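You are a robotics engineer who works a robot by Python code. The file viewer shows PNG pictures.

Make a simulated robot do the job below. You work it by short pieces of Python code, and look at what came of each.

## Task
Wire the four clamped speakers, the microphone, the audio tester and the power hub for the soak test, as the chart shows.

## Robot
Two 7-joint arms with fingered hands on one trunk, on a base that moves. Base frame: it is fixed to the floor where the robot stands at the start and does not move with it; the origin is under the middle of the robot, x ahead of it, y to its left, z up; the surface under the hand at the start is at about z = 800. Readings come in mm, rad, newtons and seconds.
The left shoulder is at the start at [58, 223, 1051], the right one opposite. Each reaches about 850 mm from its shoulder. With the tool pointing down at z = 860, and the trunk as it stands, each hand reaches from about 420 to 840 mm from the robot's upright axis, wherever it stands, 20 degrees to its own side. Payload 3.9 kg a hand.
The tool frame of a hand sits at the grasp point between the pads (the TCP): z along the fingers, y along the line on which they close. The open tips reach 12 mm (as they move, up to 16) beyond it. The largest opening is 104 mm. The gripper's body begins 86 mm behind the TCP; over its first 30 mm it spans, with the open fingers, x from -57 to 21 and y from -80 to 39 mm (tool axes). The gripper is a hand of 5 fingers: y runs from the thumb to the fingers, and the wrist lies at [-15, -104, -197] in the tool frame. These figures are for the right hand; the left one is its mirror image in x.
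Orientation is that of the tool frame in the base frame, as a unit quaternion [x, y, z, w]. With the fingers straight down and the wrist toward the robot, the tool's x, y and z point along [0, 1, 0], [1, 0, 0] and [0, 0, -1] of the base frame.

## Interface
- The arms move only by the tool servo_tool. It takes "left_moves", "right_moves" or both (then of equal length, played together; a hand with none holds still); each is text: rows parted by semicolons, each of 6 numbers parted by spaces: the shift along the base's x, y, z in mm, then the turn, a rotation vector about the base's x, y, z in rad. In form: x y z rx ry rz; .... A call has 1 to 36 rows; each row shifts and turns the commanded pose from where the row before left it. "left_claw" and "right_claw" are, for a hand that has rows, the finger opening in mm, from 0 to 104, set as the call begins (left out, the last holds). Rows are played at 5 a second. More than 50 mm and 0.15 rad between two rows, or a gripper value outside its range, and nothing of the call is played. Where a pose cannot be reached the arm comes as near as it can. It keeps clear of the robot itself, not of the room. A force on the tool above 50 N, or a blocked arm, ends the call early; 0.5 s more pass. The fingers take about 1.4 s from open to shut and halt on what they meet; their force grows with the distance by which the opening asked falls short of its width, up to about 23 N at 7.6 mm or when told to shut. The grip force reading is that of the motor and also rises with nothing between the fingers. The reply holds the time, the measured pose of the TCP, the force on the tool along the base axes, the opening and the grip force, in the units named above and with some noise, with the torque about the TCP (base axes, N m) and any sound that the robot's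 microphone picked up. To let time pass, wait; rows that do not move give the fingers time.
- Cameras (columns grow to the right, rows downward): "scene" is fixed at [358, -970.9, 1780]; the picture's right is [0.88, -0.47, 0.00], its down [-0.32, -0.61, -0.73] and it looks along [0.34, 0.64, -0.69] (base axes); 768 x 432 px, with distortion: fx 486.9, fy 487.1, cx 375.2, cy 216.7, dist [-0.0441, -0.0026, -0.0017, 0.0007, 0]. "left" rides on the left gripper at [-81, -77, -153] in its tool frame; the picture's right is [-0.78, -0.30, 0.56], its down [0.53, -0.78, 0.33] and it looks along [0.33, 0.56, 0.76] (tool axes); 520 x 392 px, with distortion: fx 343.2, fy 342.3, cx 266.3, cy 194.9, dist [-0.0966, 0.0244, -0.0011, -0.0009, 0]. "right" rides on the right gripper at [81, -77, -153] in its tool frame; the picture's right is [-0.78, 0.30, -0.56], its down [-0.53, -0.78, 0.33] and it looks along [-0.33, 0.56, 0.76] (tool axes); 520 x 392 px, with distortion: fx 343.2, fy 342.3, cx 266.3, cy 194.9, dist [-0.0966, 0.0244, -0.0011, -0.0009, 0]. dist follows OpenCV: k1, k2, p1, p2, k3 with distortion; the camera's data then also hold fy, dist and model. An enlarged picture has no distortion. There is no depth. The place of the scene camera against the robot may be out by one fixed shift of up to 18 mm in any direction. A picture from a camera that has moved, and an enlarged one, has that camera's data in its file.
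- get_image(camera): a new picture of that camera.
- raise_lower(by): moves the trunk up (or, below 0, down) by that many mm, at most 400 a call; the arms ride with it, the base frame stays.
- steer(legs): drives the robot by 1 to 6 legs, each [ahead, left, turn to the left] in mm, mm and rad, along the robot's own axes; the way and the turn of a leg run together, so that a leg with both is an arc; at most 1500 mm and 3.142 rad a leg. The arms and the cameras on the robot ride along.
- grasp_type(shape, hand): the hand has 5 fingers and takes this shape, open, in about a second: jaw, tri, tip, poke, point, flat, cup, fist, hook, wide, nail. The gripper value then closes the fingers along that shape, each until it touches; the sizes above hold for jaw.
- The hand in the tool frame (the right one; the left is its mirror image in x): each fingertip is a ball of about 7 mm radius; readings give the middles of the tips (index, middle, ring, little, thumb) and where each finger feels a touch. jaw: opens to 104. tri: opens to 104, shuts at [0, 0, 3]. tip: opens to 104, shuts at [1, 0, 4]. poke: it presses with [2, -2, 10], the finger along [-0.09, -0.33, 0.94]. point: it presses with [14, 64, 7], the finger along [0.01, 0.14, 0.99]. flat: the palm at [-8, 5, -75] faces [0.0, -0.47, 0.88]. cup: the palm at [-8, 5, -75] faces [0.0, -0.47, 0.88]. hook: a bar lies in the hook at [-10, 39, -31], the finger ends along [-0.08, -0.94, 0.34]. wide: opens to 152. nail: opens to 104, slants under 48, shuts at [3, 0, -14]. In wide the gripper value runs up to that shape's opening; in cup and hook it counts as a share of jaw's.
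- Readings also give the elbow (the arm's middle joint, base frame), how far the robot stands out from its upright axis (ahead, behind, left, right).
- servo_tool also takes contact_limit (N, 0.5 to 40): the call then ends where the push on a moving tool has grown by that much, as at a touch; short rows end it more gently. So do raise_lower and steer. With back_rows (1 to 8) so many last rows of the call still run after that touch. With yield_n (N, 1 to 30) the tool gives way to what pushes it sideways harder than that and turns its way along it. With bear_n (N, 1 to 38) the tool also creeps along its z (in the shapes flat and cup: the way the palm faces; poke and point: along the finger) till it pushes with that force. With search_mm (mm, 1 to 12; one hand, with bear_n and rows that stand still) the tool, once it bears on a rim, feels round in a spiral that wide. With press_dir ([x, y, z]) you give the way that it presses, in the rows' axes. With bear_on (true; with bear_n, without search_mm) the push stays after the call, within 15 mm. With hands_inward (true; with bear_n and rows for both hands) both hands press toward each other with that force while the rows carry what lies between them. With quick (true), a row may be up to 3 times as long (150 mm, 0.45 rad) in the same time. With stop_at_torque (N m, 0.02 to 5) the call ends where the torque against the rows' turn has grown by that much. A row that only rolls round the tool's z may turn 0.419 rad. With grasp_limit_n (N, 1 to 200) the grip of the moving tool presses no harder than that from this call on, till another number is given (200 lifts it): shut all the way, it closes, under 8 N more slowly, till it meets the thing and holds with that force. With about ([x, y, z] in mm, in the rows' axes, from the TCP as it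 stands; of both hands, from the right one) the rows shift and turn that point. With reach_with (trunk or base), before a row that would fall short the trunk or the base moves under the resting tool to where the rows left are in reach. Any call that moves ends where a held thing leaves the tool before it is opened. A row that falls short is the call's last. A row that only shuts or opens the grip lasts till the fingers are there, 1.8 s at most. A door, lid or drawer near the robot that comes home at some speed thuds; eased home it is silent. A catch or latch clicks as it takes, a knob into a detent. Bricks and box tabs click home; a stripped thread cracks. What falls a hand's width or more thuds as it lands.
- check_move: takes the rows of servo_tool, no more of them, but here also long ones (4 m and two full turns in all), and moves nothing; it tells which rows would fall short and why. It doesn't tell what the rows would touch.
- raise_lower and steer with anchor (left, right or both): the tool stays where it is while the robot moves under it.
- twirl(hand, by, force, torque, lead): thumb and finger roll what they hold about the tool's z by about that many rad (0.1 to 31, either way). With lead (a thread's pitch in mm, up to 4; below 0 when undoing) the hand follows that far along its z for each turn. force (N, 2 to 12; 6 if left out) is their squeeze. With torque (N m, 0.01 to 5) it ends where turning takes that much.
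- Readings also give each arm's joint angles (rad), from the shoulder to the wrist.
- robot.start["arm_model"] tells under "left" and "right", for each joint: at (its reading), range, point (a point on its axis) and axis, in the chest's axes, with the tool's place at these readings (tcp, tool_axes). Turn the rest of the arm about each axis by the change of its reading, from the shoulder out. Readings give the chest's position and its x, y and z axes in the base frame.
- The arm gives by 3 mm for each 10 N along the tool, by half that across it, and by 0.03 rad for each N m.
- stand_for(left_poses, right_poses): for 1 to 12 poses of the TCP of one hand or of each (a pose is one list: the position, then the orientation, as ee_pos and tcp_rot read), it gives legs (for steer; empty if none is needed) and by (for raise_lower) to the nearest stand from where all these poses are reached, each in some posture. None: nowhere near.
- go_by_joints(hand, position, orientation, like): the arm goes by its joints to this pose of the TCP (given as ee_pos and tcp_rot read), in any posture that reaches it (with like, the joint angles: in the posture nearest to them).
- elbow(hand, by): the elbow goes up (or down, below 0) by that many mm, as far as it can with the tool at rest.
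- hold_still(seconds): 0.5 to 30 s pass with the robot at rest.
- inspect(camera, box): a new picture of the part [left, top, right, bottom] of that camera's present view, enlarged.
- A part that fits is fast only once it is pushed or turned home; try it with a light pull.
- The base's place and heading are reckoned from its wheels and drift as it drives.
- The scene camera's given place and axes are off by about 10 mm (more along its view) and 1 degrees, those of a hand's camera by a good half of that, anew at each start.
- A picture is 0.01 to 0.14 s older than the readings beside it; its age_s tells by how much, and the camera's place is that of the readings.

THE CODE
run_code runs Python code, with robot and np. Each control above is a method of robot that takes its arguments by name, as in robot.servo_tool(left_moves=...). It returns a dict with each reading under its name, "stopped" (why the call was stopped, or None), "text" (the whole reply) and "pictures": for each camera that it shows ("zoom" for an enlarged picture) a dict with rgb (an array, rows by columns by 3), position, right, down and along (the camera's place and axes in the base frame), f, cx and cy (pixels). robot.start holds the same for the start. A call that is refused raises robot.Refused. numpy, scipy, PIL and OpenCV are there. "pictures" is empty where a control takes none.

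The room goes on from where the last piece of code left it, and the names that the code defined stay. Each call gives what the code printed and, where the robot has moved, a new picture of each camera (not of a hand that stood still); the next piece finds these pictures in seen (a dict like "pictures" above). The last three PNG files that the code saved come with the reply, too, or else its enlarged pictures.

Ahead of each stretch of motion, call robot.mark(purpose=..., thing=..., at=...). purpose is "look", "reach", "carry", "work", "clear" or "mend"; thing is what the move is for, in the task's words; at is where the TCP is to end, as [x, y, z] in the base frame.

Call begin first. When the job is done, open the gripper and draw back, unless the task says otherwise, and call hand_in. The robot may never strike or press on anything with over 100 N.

Request:
begin()

```text
The code runs in /workdir/runs/start0.
time_s: 0.0
left_ee_pos: [395.5, 186.1, 1254.5]
left_tcp_rot: [0.707, 0.708, 0.0, 0.0]
left_force: [0.1, -0.6, -0.7]
left_wrist_torque: [-0.02, -0.01, 0.01]
left_gripper_width: 103.6
left_finger_force: 0.1
left_shape: jaw
left_fingertips: [[-6.6, 58.5, 2.5], [11.8, 59.0, 4.1], [27.5, 60.7, 0.5], [42.9, 57.6, -18.8], [0.1, -58.8, 2.5]]
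left_joint angles: [2.552, 0.691, -1.227, 1.616, 1.735, -2.011, 0.984]
left_elbow: [234.2, 412.1, 1246.7]
right_ee_pos: [549.4, -252.6, 1294.9]
right_tcp_rot: [0.707, 0.707, 0.0, -0.001]
right_force: [0.9, 0.0, -0.6]
right_wrist_torque: [-0.01, 0.0, 0.04]
right_gripper_width: 103.5
right_finger_force: 0.0
right_shape: jaw
right_fingertips: [[6.6, 57.9, 3.1], [-11.1, 59.1, 3.4], [-28.0, 58.5, -0.1], [-42.7, 57.6, -18.6], [-0.5, -59.0, 2.6]]
right_joint angles: [2.478, 0.473, -1.281, 0.862, -1.728, 1.878, -2.765]
right_elbow: [275.3, -354.3, 1258.1]
trunk travel left (down, up): [-175.0, 216.0]
robot x, y, heading: [-4.4, -3.5, 0.002]
stands out: [626.0, 424.0, 494.0, 426.0]
chest position: [20.1, -0.3, 1056.8]
chest axes: [[0.9858, 0.0, -0.1682], [0.0, 1.0, 0.0], [0.1682, 0.0, 0.9858]]
at 0 s; pictures: scene, right, left
```

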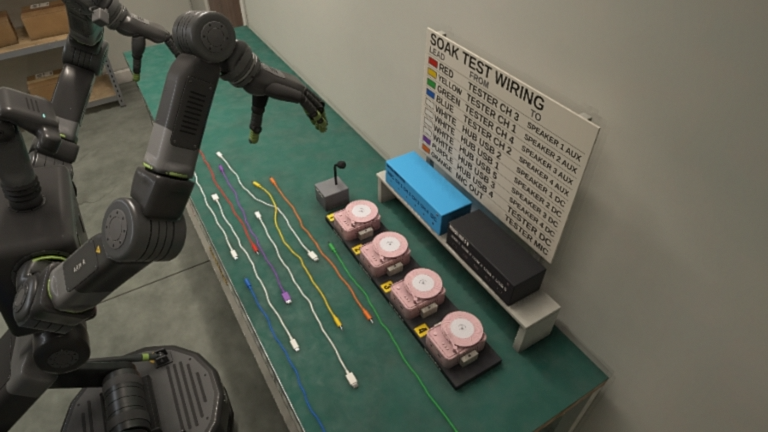

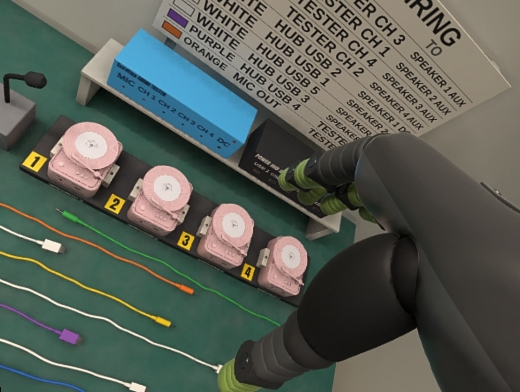

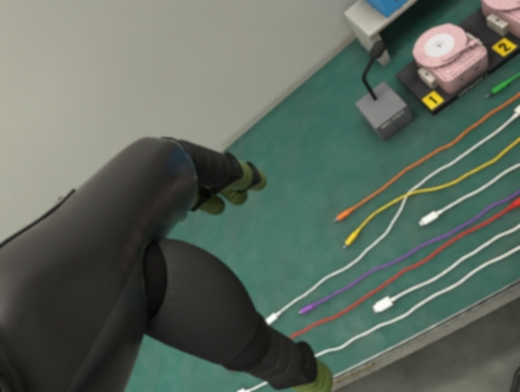

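```python
import time, json
print(time.tzname)
print(robot.start.keys())
for k,v in robot.start['pictures'].items():
    print(k,{a:(b if a!='rgb' else b.shape) for a,b in v.items()})
print(robot.start['arm_model'])
from PIL import Image
def insp(cam,box,name=None):
    r=robot.inspect(camera=cam,box=box)
    p=r['pictures']['zoom']
    if name: Image.fromarray(p['rgb']).save(name)
    return p
p=insp('scene',[410,20,610,270],'a.png'); print({a:(b if a!='rgb' else b.shape) for a,b in p.items()})
p=insp('right',[150,0,520,170],'b.png')
p=insp('right',[90,30,330,210],'c.png')
```

```text
('UTC', 'UTC')
dict_keys(['stopped', 'text', 'time_s', 'left_ee_pos', 'left_tcp_rot', 'left_force', 'left_wrist_torque', 'left_gripper_width', 'left_finger_force', 'left_shape', 'left_fingertips', 'left_joint angles', 'left_elbow', 'right_ee_pos', 'right_tcp_rot', 'right_force', 'right_wrist_torque', 'right_gripper_width', 'right_finger_force', 'right_shape', 'right_fingertips', 'right_joint angles', 'right_elbow', 'trunk travel left (down, up)', 'robot x, y, heading', 'stands out', 'chest position', 'chest axes', 'pictures', 'arm_model'])
scene {'position': array([ 358. , -970.9, 1780. ]), 'right': array([ 0.8849, -0.4657,  0.    ]), 'down': array([-0.3193, -0.6067, -0.728 ]), 'along': array([ 0.339 ,  0.6442, -0.6856]), 'f': 486.9, 'cx': 375.2, 'cy': 216.7, 'fy': 487.1, 'dist': array([-0.0441, -0.0026, -0.0017,  0.0007,  0.    ]), 'model': 'radial', 'age_s': 0.056, 'rgb': (432, 768, 3)}
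right {'position': array([ 473.4, -170.7, 1448.1]), 'right': array([ 0.2965, -0.7765,  0.5559]), 'down': array([-0.7777, -0.5341, -0.3313]), 'along': array([ 0.5543, -0.3341, -0.7623]), 'f': 343.2, 'cx': 266.3, 'cy': 194.9, 'fy': 342.3, 'dist': array([-0.0966,  0.0244, -0.0011, -0.0009,  0.    ]), 'model': 'radial', 'age_s': 0.016, 'rgb': (392, 520, 3)}
left {'position': array([ 319.9,  105.7, 1408.3]), 'right': array([-0.2959, -0.7759, -0.5571]), 'down': array([-0.7776,  0.5343, -0.3313]), 'along': array([ 0.5547,  0.3353, -0.7615]), 'f': 343.2, 'cx': 266.3, 'cy': 194.9, 'fy': 342.3, 'dist': array([-0.0966,  0.0244, -0.0011, -0.0009,  0.    ]), 'model': 'radial', 'age_s': 0.024, 'rgb': (392, 520, 3)}
{'left': {'at': [2.55202, 0.69167, -1.22714, 1.61583, 1.73433, -2.01097, 0.98471], 'range': [[-1.15192, 2.96706], [-0.40143, 2.56563], [-2.56563, 2.56563], [0.03491, 2.51327], [-2.86234, 2.86234], [-2.00713, 2.00713], [-3.00197, 3.00197]], 'point': [[38.2, 153.5, 0.4], [38.2, 223.0, 0.4], [80.2, 285.7, 63.4], [179.2, 417.4, 224.1], [191.0, 356.6, 301.1], [197.9, 201.7, 436.2], [238.0, 201.8, 398.5]], 'axis': [[0.0, -1.0, 0.0], [-0.8321, 0.0, 0.5547], [-0.4272, -0.6378, -0.6409], [0.9026, -0.2594, -0.3435], [-0.0335, 0.7532, -0.6569], [-0.5704, -0.5541, -0.6063], [-0.7282, -0.0004, 0.6854]], 'slides': [False, False, False, False, False, False, False], 'tcp': [334.2, 186.8, 259.4], 'tool_axes': [[-0.0012, 1.0, -0.0007], [0.9856, 0.0013, 0.1691], [0.1691, -0.0005, -0.9856]]}, 'right': {'at': [2.47872, 0.47333, -1.28055, 0.86184, -1.72735, 1.87763, -2.76443], 'range': [[-1.15192, 2.96706], [-0.40143, 2.56563], [-2.56563, 2.56563], [0.03491, 2.51327], [-2.86234, 2.86234], [-2.00713, 2.00713], [-3.00197, 3.00197]], 'point': [[38.2, -153.6, 0.4], [38.2, -223.1, 0.4], [91.9, -267.9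, 69.4], [218.1, -355.4, 240.9], [263.4, -339.5, 327.3], [343.2, -267.4, 502.6], [383.2, -267.4, 464.9]], 'axis': [[0.0, -1.0, 0.0], [0.7892, 0.0, -0.6141], [0.5466, -0.4559, 0.7024], [-0.8363, -0.2548, 0.4854], [0.388, 0.3505, 0.8524], [-0.2523, 0.9299, -0.2676], [0.7279, 0.0002, -0.6857]], 'slides': [False, False, False, False, False, False, False], 'tcp': [479.4, -252.4, 325.8], 'tool_axes': [[0.0003, 1.0, 0.0005], [0.9857, -0.0004, 0.1686], [0.1686, 0.0005, -0.9857]]}}
{'position': array([ 358. , -970.9, 1780. ]), 'right': array([ 0.8849, -0.4657,  0.    ]), 'down': array([-0.3193, -0.6067, -0.728 ]), 'along': array([ 0.339 ,  0.6442, -0.6856]), 'f': 835.6, 'cx': 149.3, 'cy': 342.4, 'age_s': 0.056, 'rgb': (435, 768, 3)}
at 0 s; pictures: a.png, b.png, c.png
```

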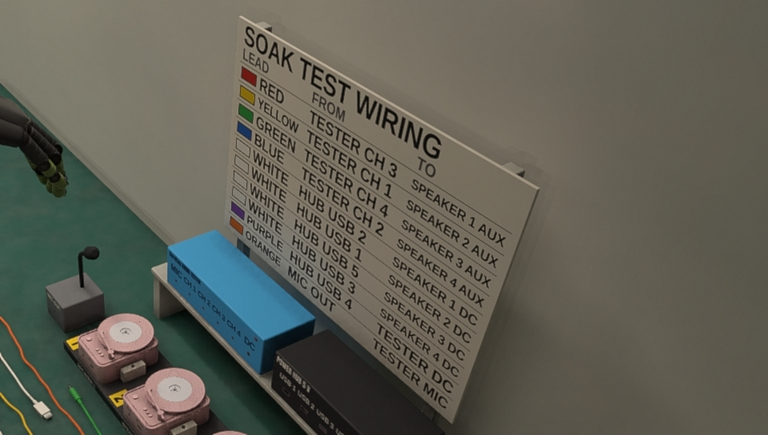

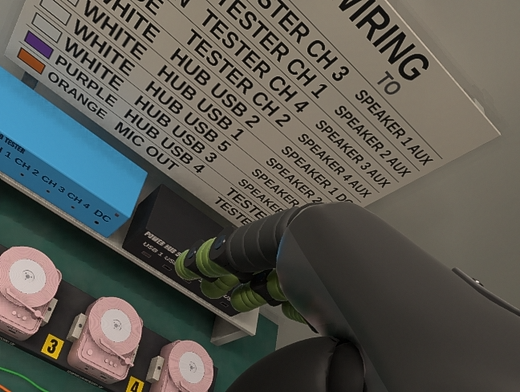

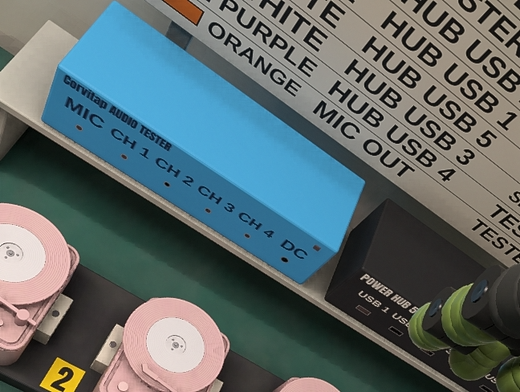

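```python
p=insp('scene',[300,150,428,270],'a.png')
p=insp('scene',[380,260,508,390],'b.png')
p=insp('scene',[440,200,568,330],'c.png')
```

```text
at 0 s; pictures: a.png, b.png, c.png
```

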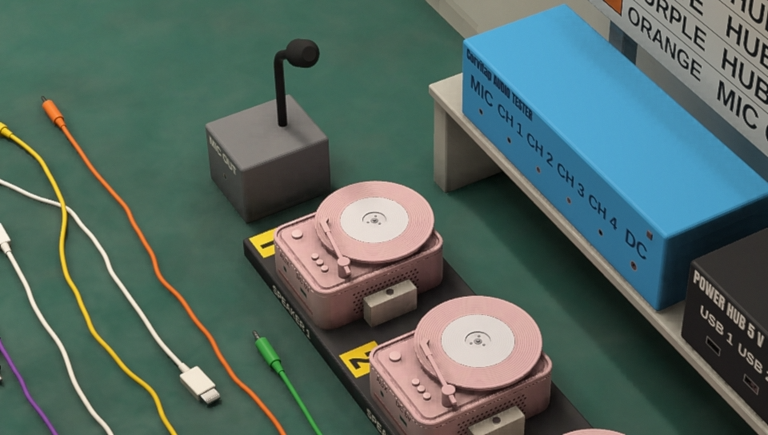

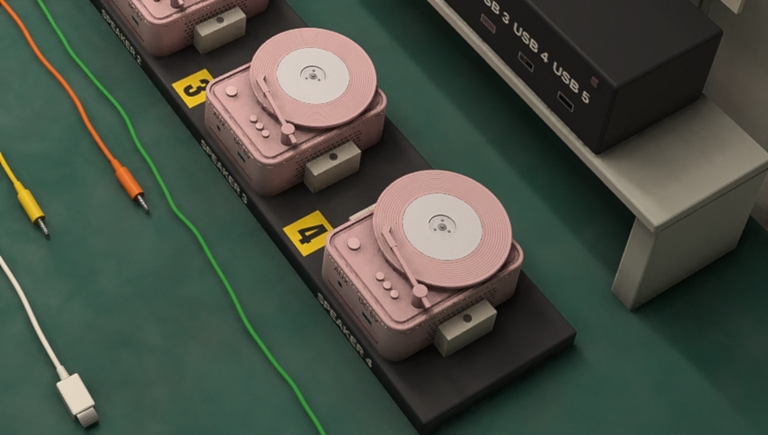

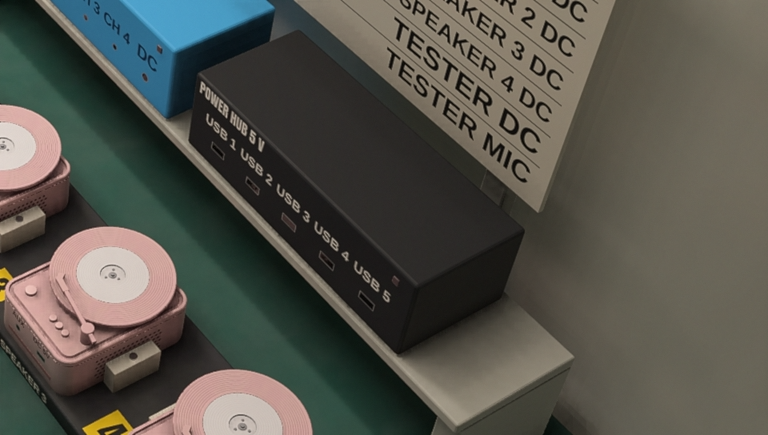

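```python
p=insp('right',[20,110,140,210],'a.png')
p=insp('right',[190,190,320,310],'b.png')
p=insp('left',[340,10,500,150],'c.png')
```

```text
at 0 s; pictures: a.png, b.png, c.png
```

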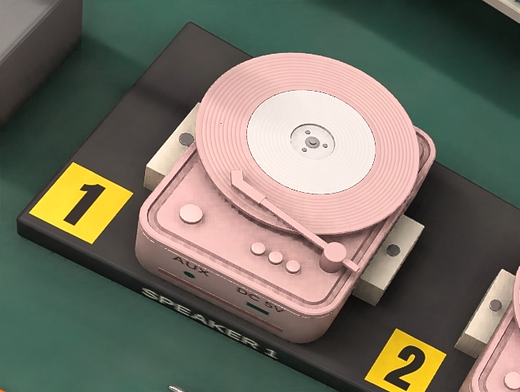

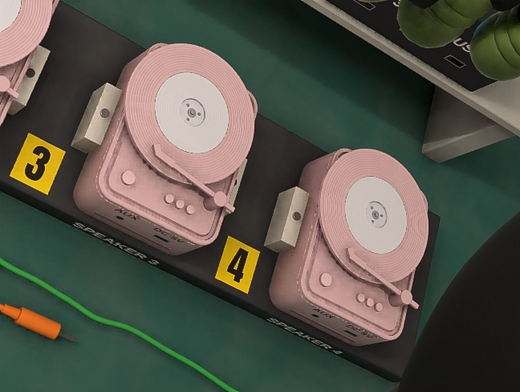

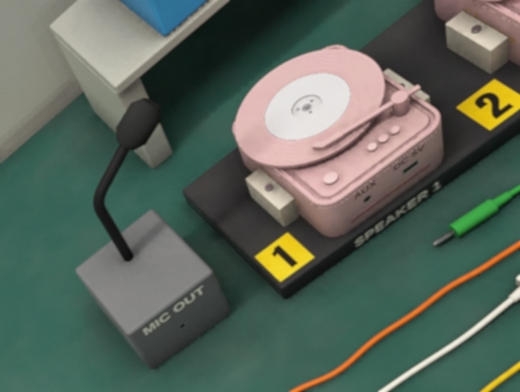

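```python
import cv2, pickle, os
from scipy.spatial.transform import Rotation as Rot
from PIL import ImageDraw
np.set_printoptions(precision=2,suppress=True,linewidth=160)
def camR(p): return np.array([p['right'],p['down'],p['along']],float)
def camK(p): return np.array([[p['f'],0,p['cx']],[0,p.get('fy',p['f']),p['cy']],[0,0,1.]])
def camD(p): return np.array(p['dist'],float) if p.get('dist') is not None else np.zeros(5)
def proj(p,X):
    X=np.asarray(X,float); s=X.shape[:-1]
    c=(X.reshape(-1,3)-p['position'])@camR(p).T
    x=c[:,0]/c[:,2]; y=c[:,1]/c[:,2]
    k1,k2,p1,p2,k3=camD(p); r2=x*x+y*y
    g=1+k1*r2+k2*r2*r2+k3*r2**3
    xd=x*g+2*p1*x*y+p2*(r2+2*x*x); yd=y*g+p1*(r2+2*y*y)+2*p2*x*y
    u=np.stack([p['f']*xd+p['cx'],p.get('fy',p['f'])*yd+p['cy']],1)
    u[(c[:,2]<=1)|(r2>2.0)]=-9999
    return u.reshape(s+(2,))
def ray(p,uv):
    n=cv2.undistortPoints(np.array([[uv]],float),camK(p),camD(p)).ravel()
    d=np.array([n[0],n[1],1.])@camR(p)
    return np.array(p['position'],float),d/np.linalg.norm(d)
def onplane(p,uv,val,ax=2):
    o,d=ray(p,uv); return o+d*(val-o[ax])/d[ax]
def tri(obs):
    A=np.zeros((3,3));b=np.zeros(3);rs=[]
    for p,uv in obs:
        o,d=ray(p,uv);M=np.eye(3)-np.outer(d,d);A+=M;b+=M@o;rs.append((o,M))
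    X=np.linalg.solve(A,b)
    return X,[round(float(np.linalg.norm(M@(X-o))),2) for o,M in rs]
def ortho(p,z,x0,x1,y0,y1,s=1.0):
    xs=np.arange(x1,x0,-1/s); ys=np.arange(y1,y0,-1/s)
    X,Y=np.meshgrid(xs,ys,indexing='ij')
    u=proj(p,np.stack([X,Y,np.full_like(X,z)],-1)).astype(np.float32)
    return cv2.remap(p['rgb'],u[...,0],u[...,1],cv2.INTER_CUBIC)
def gridim(im,x0,x1,y0,y1,s,step=100):
    I=Image.fromarray(im);d=ImageDraw.Draw(I)
    for x in range(int(np.ceil(x0/step)*step),int(x1),step):
        d.line([(0,(x1-x)*s),(12,(x1-x)*s)],fill=(255,255,0)); d.text((14,(x1-x)*s-5),str(x),fill=(255,255,0))
    for y in range(int(np.ceil(y0/step)*step),int(y1),step):
        d.line([((y1-y)*s,0),((y1-y)*s,12)],fill=(255,255,0)); d.text(((y1-y)*s+2,12),str(y),fill=(255,255,0))
    return I
S0=robot.start['pictures']
for k,n in (('scene','a'),('right','b'),('left','c')):
    gridim(ortho(S0[k],800,250,1050,-750,550,1.0),250,1050,-750,550,1.0).save(n+'.png')
```

```text
at 0 s; pictures: a.png, b.png, c.png
```

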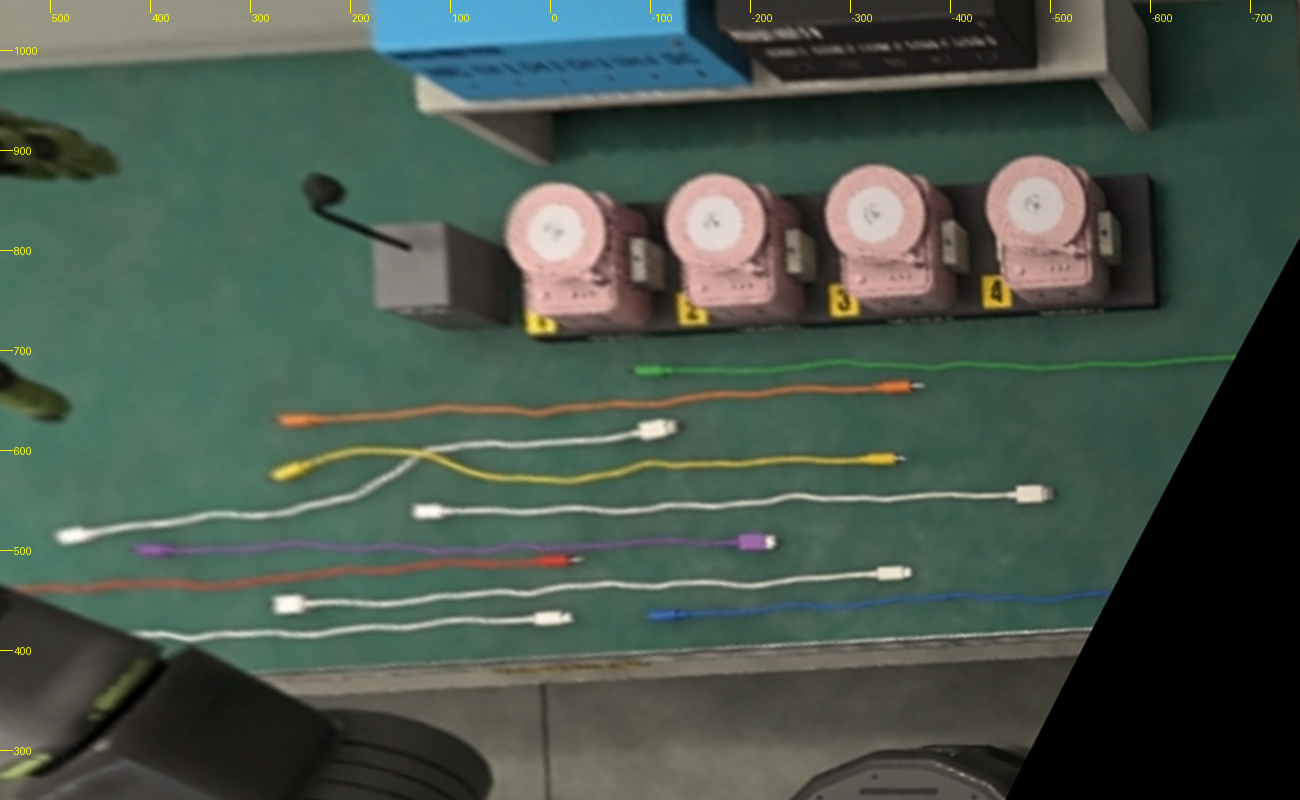

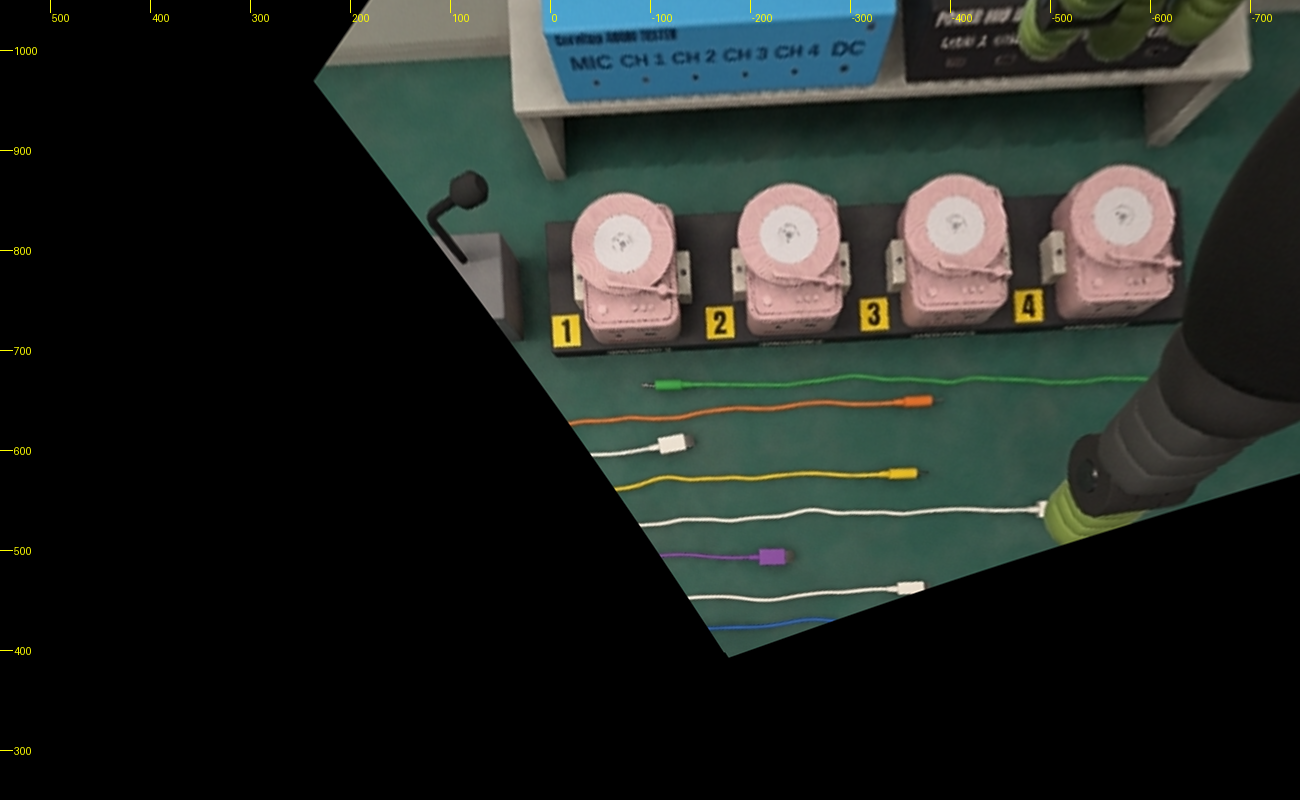

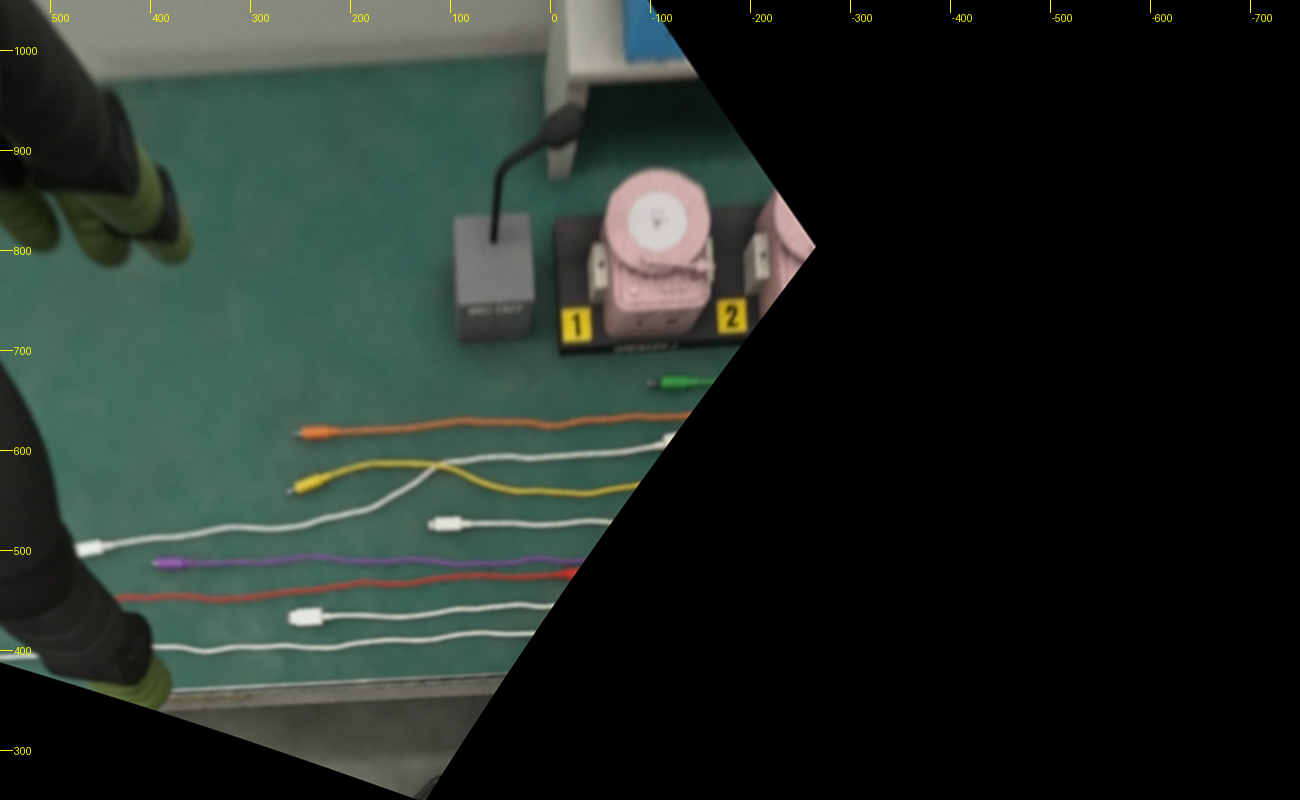

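```python
def mosaic(cam,zoom=6,region=None):
    W,H=(768,432) if cam=='scene' else (520,392)
    w,h=W/zoom,H/zoom
    l,t,r,b=region if region else (0,0,W,H)
    tiles=[]
    nx=int(np.ceil((r-l-w)/(w*0.9)))+1; ny=int(np.ceil((b-t-h)/(h*0.9)))+1
    for yy in np.linspace(t,b-h,max(ny,1)):
        for xx in np.linspace(l,r-w,max(nx,1)):
            tiles.append(robot.inspect(camera=cam,box=[int(xx),int(yy),int(xx)+int(round(w)),int(yy)+int(round(h))])['pictures']['zoom'])
    f=float(np.median([p['f'] for p in tiles]))
    x0=min(-p['cx']*f/p['f'] for p in tiles); x1=max((p['rgb'].shape[1]-p['cx'])*f/p['f'] for p in tiles)
    y0=min(-p['cy']*f/p['f'] for p in tiles); y1=max((p['rgb'].shape[0]-p['cy'])*f/p['f'] for p in tiles)
    Wm,Hm=int(x1-x0),int(y1-y0)
    acc=np.zeros((Hm,Wm,3),np.float32); wt=np.zeros((Hm,Wm),np.float32)
    for p in tiles:
        s=f/p['f']; M=np.array([[s,0,-p['cx']*s-x0],[0,s,-p['cy']*s-y0]])
        hh,ww=p['rgb'].shape[:2]
        m=np.minimum.outer(np.minimum(np.arange(hh),np.arange(hh)[::-1]),np.minimum(np.arange(ww),np.arange(ww)[::-1])).astype(np.float32)
        m=np.clip(m-1,0,20)
        mw=cv2.warpAffine(m,M,(Wm,Hm))
        acc+=cv2.warpAffine(p['rgb'],M,(Wm,Hm),flags=cv2.INTER_CUBIC).astype(np.float32)*mw[...,None]; wt+=mw
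    out={k:tiles[0][k] for k in ('position','right','down','along')}
    out.update(f=f,cx=-x0,cy=-y0,rgb=np.clip(acc/np.maximum(wt,1e-3)[...,None],0,255).astype(np.uint8))
    return out
t=time.time()
M0={'right':mosaic('right')}
print(time.time()-t,M0['right']['rgb'].shape,M0['right']['f'])
M0['left']=mosaic('left'); M0['scene']=mosaic('scene',region=(130,100,640,432))
print(time.time()-t)
pickle.dump(M0,open('M0.pkl','wb'))
gridim(ortho(M0['scene'],803,380,760,-620,0,2.2),380,760,-620,0,2.2,50).save('a.png')
gridim(ortho(M0['scene'],803,380,760,-100,520,2.2),380,760,-100,520,2.2,50).save('b.png')
gridim(ortho(M0['right'],803,380,760,-620,0,2.2),380,760,-620,0,2.2,50).save('c.png')
```

```text
46.341474533081055 (2343, 3109, 3) 1896.8
131.14336848258972
at 0 s; pictures: a.png, b.png, c.png
```

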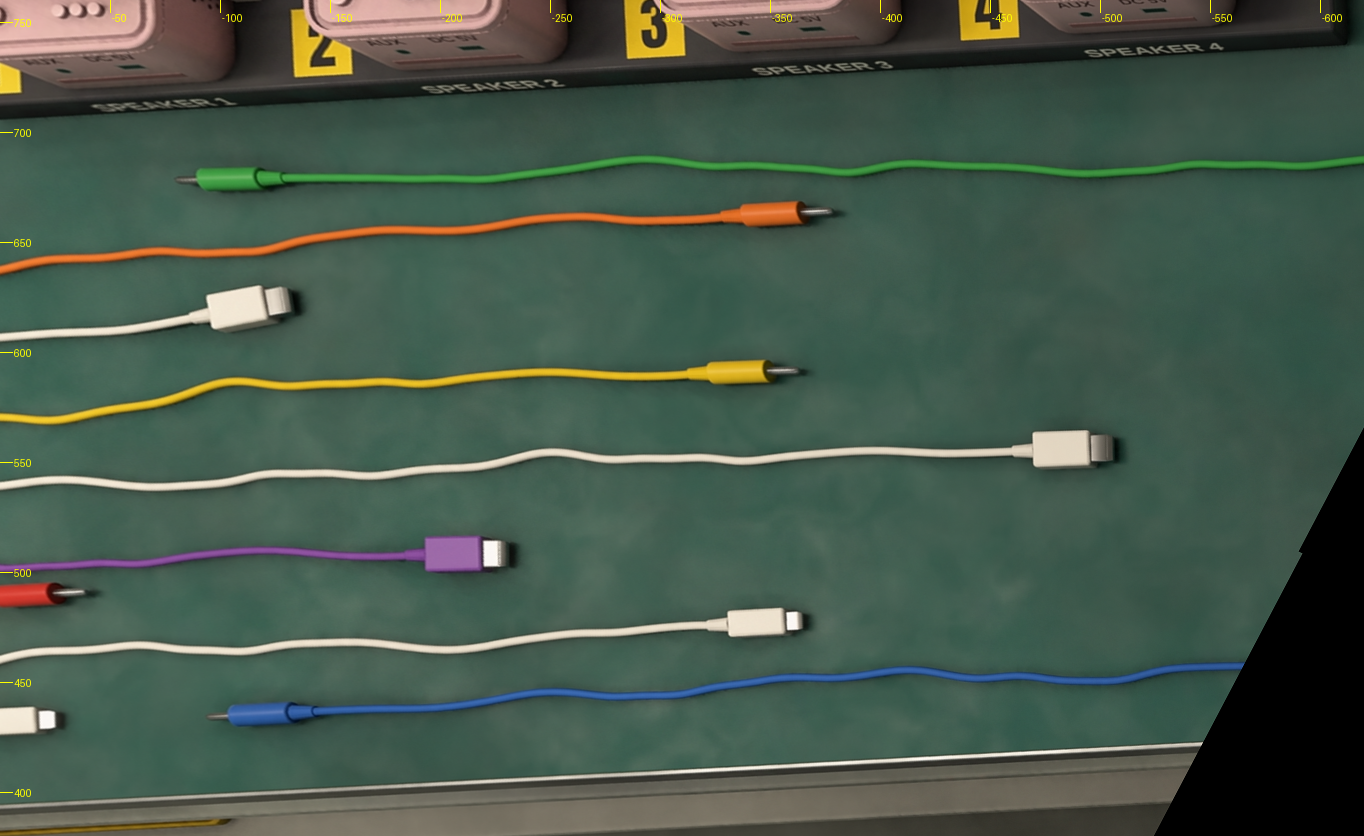

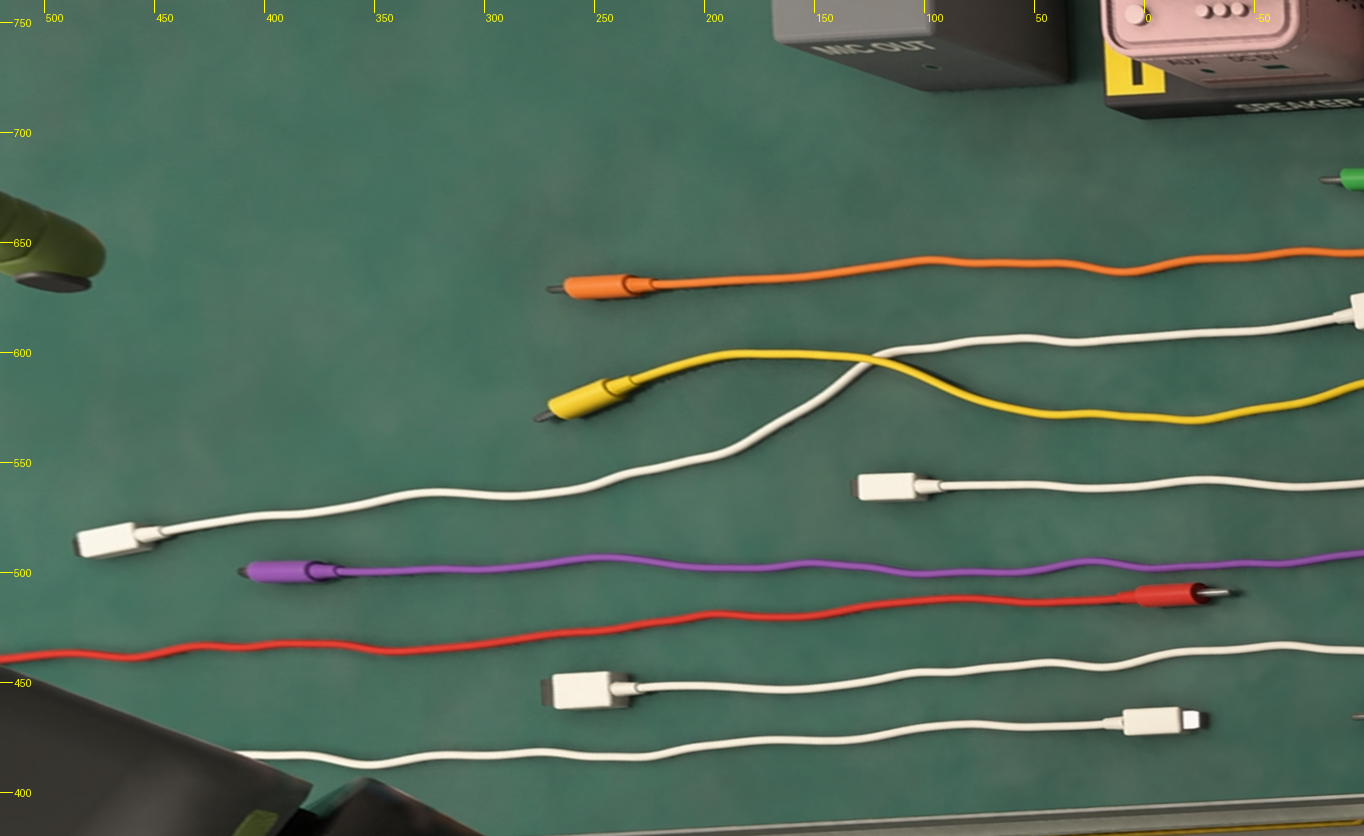

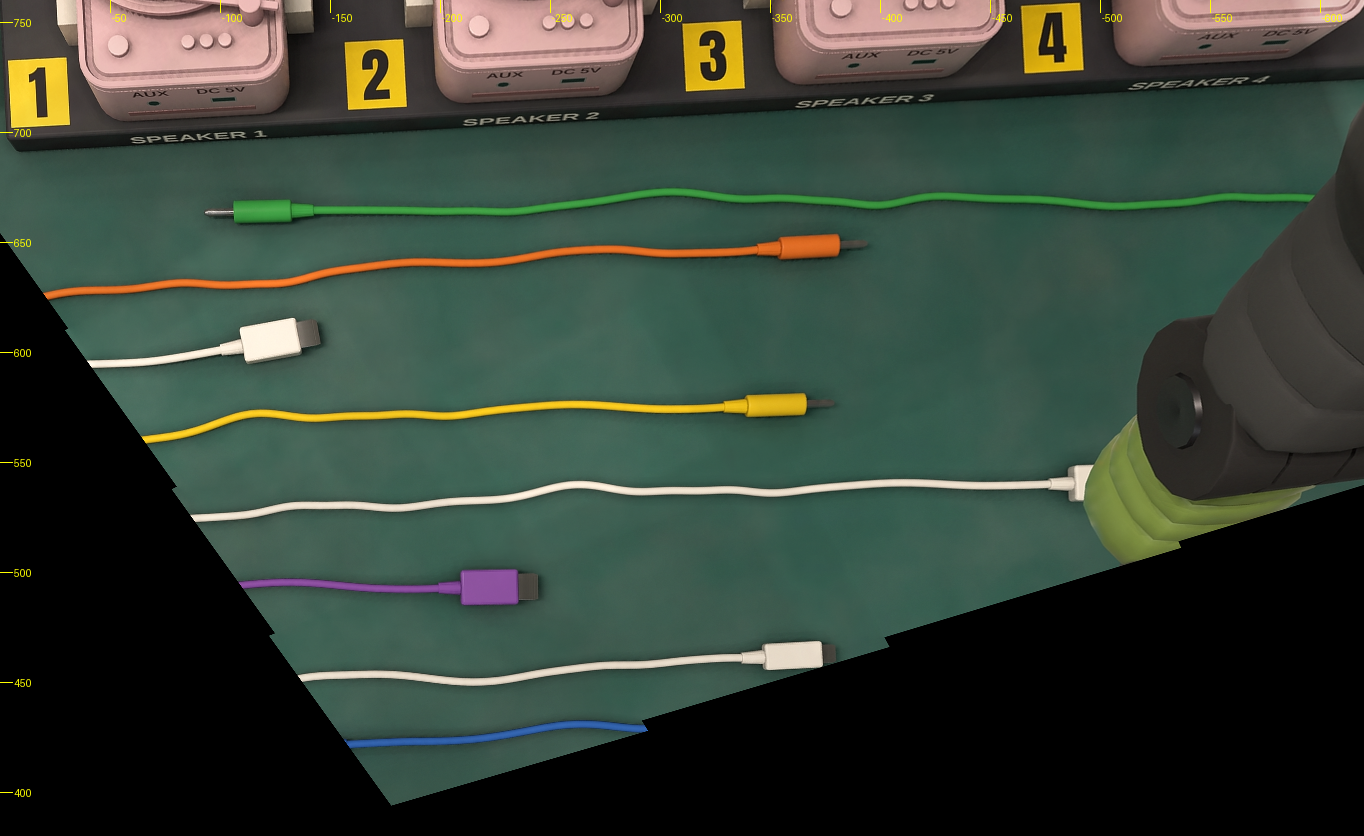

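```python
def crop(p,uv,w,h=None,s=1):
    h=h or w
    M=np.array([[s,0,(w/2-uv[0])*s],[0,s,(h/2-uv[1])*s]])
    return cv2.warpAffine(p['rgb'],M,(int(w*s),int(h*s)),flags=cv2.INTER_CUBIC)
sc=M0['scene']
pts=[(557,-490,803),(509,-215,803),(622,-115,803),(478,-350,803),(433,-10,803),(446,255,803),(592,-345,803),(500,395,803)]
ims=[crop(sc,proj(sc,X),130,130,2.8) for X in pts]
Image.fromarray(np.vstack([np.hstack(ims[:4]),np.hstack(ims[4:])])).save('a.png')
S=S0['scene']
uv=proj(sc,onplane(S,(478,272),900))
im=crop(sc,uv,400,340,3); Image.fromarray(np.clip((im/255.)**0.6*255,0,255).astype(np.uint8)).save('b.png')
R=M0['right']
uv=proj(R,onplane(S0['right'],(225,140),900))
im=crop(R,uv,900,600,1.5); Image.fromarray(np.clip((im/255.)**0.6*255,0,255).astype(np.uint8)).save('c.png')
```

```text
at 0 s; pictures: a.png, b.png, c.png
```

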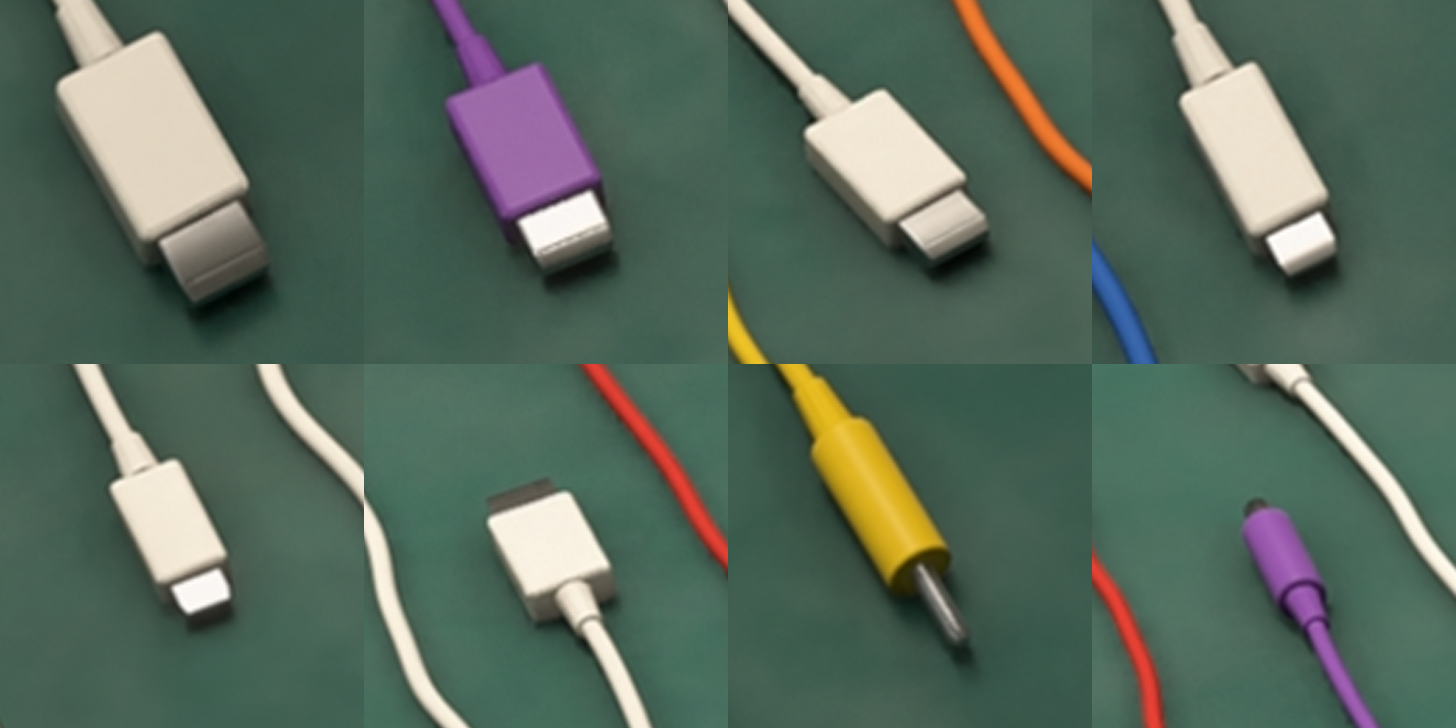

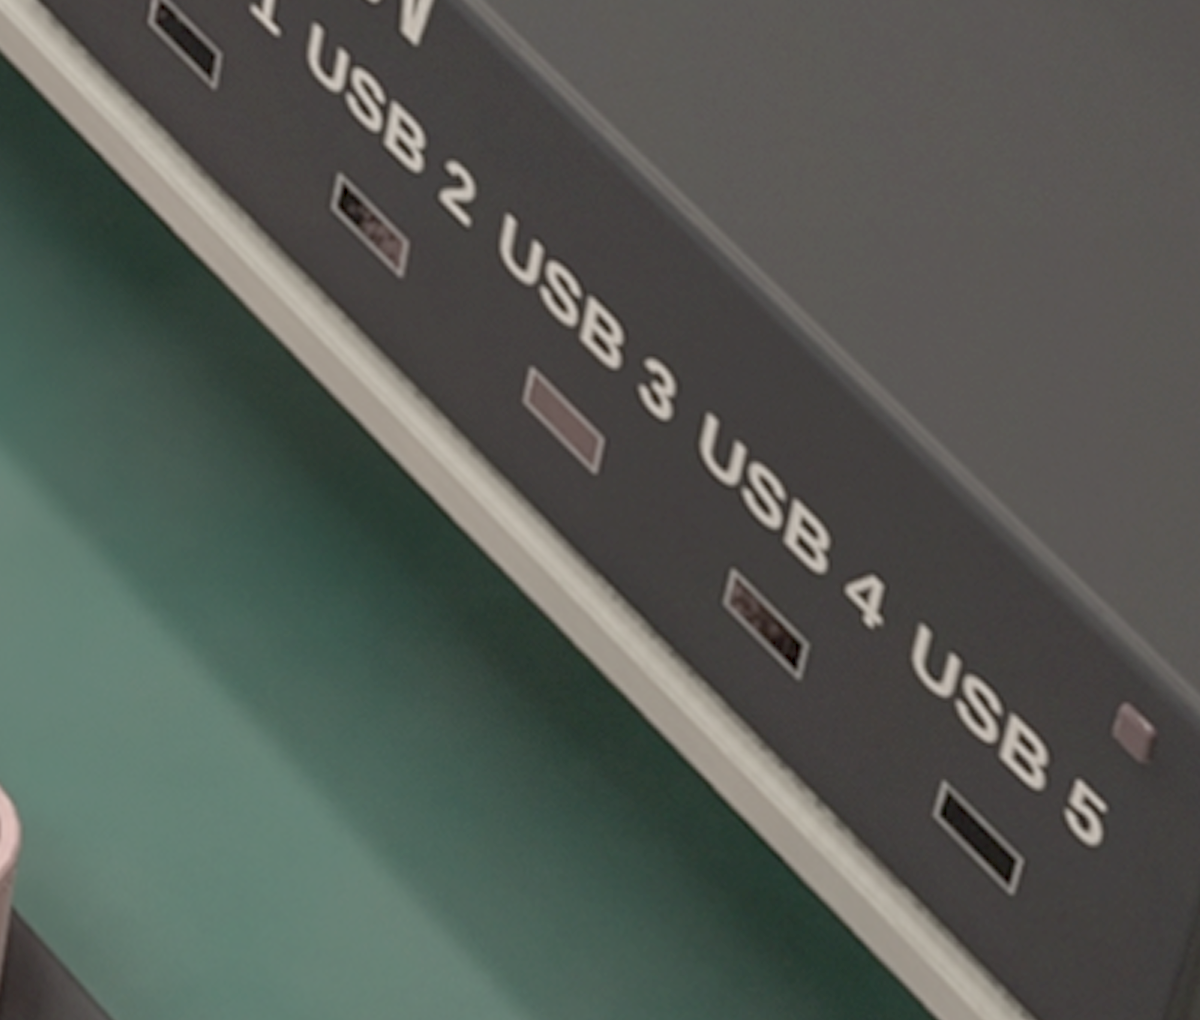

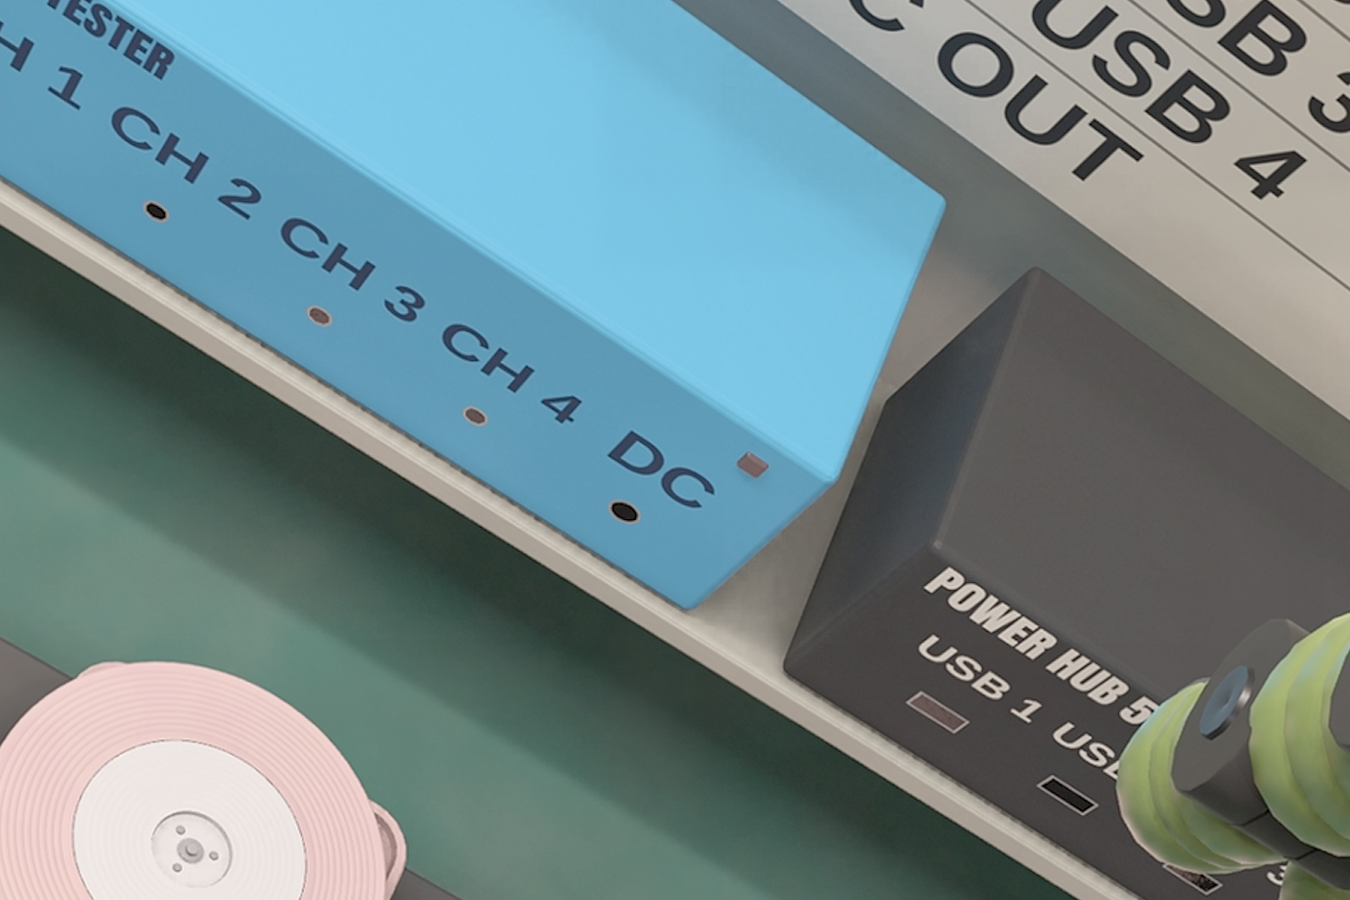

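```python
def o2uv(cam,px): return proj(M0[cam],np.array([1050-px[1],550-px[0],800.]))
picks={'sp1':dict(scene=(555,232),right=(622,242),left=(657,220)),
'sp2':dict(scene=(713,222),right=(789,233)),'sp3':dict(scene=(874,214),right=(956,224)),'sp4':dict(scene=(1036,204),right=(1123,215)),
'l1':dict(right=(566,331),left=(577,325)),'l2':dict(scene=(692,308),right=(720,323),left=(732,316)),'l3':dict(scene=(844,300),right=(874,314)),'l4':dict(scene=(996,291),right=(1029,305)),
'tMIC':dict(right=(597,83),scene=(468,89)),'tDC':dict(right=(844,68),scene=(701,73)),'usb1':dict(scene=(802,68),right=(956,62)),
'green':dict(scene=(648,371),right=(669,385),left=(675,382)),'or':dict(scene=(895,386),right=(918,401)),'orL':dict(scene=(293,420),left=(315,432)),
'mic':dict(scene=(410,247),right=(465,262),left=(494,242)),'shelfL':dict(scene=(418,107),right=(513,108),left=(568,77))}
for k,v in picks.items():
    print(k,*tri([(M0[c],o2uv(c,px)) for c,px in v.items()]))
Image.fromarray(M0['right']['rgb'][0:1900,0:2300]).resize((1380,1140)).save('a.png')
```

```text
sp1 [775.12 -81.99 872.16] [8.3, 3.92, 4.41]
sp2 [ 782.89 -230.72  878.62] [6.64, 6.64]
sp3 [ 790.52 -378.2   878.63] [6.36, 6.36]
sp4 [ 799.58 -526.39  877.71] [6.87, 6.87]
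l1 [709.97 -21.73 823.06] [0.37, 0.37]
l2 [ 721.3  -169.61  827.16] [9.41, 4.55, 4.89]
l3 [ 730.52 -317.19  831.02] [6.51, 6.51]
l4 [ 738.64 -464.75  832.3 ] [6.55, 6.55]
tMIC [868.55 -72.09 939.02] [5.93, 5.93]
tDC [ 883.96 -268.23  935.32] [6.41, 6.41]
usb1 [ 886.73 -356.61  937.79] [6.36, 6.36]
green [ 663.55 -119.03  818.3 ] [9.09, 3.98, 5.29]
or [ 649.39 -361.43  824.27] [6.67, 6.67]
orL [618.97 234.09 813.9 ] [7.15, 7.15]
mic [763.78  61.84 862.37] [10.06, 5.44, 4.67]
shelfL [869.4    4.2  905.34] [9.57, 2.89, 6.71]
at 0 s; pictures: a.png
```

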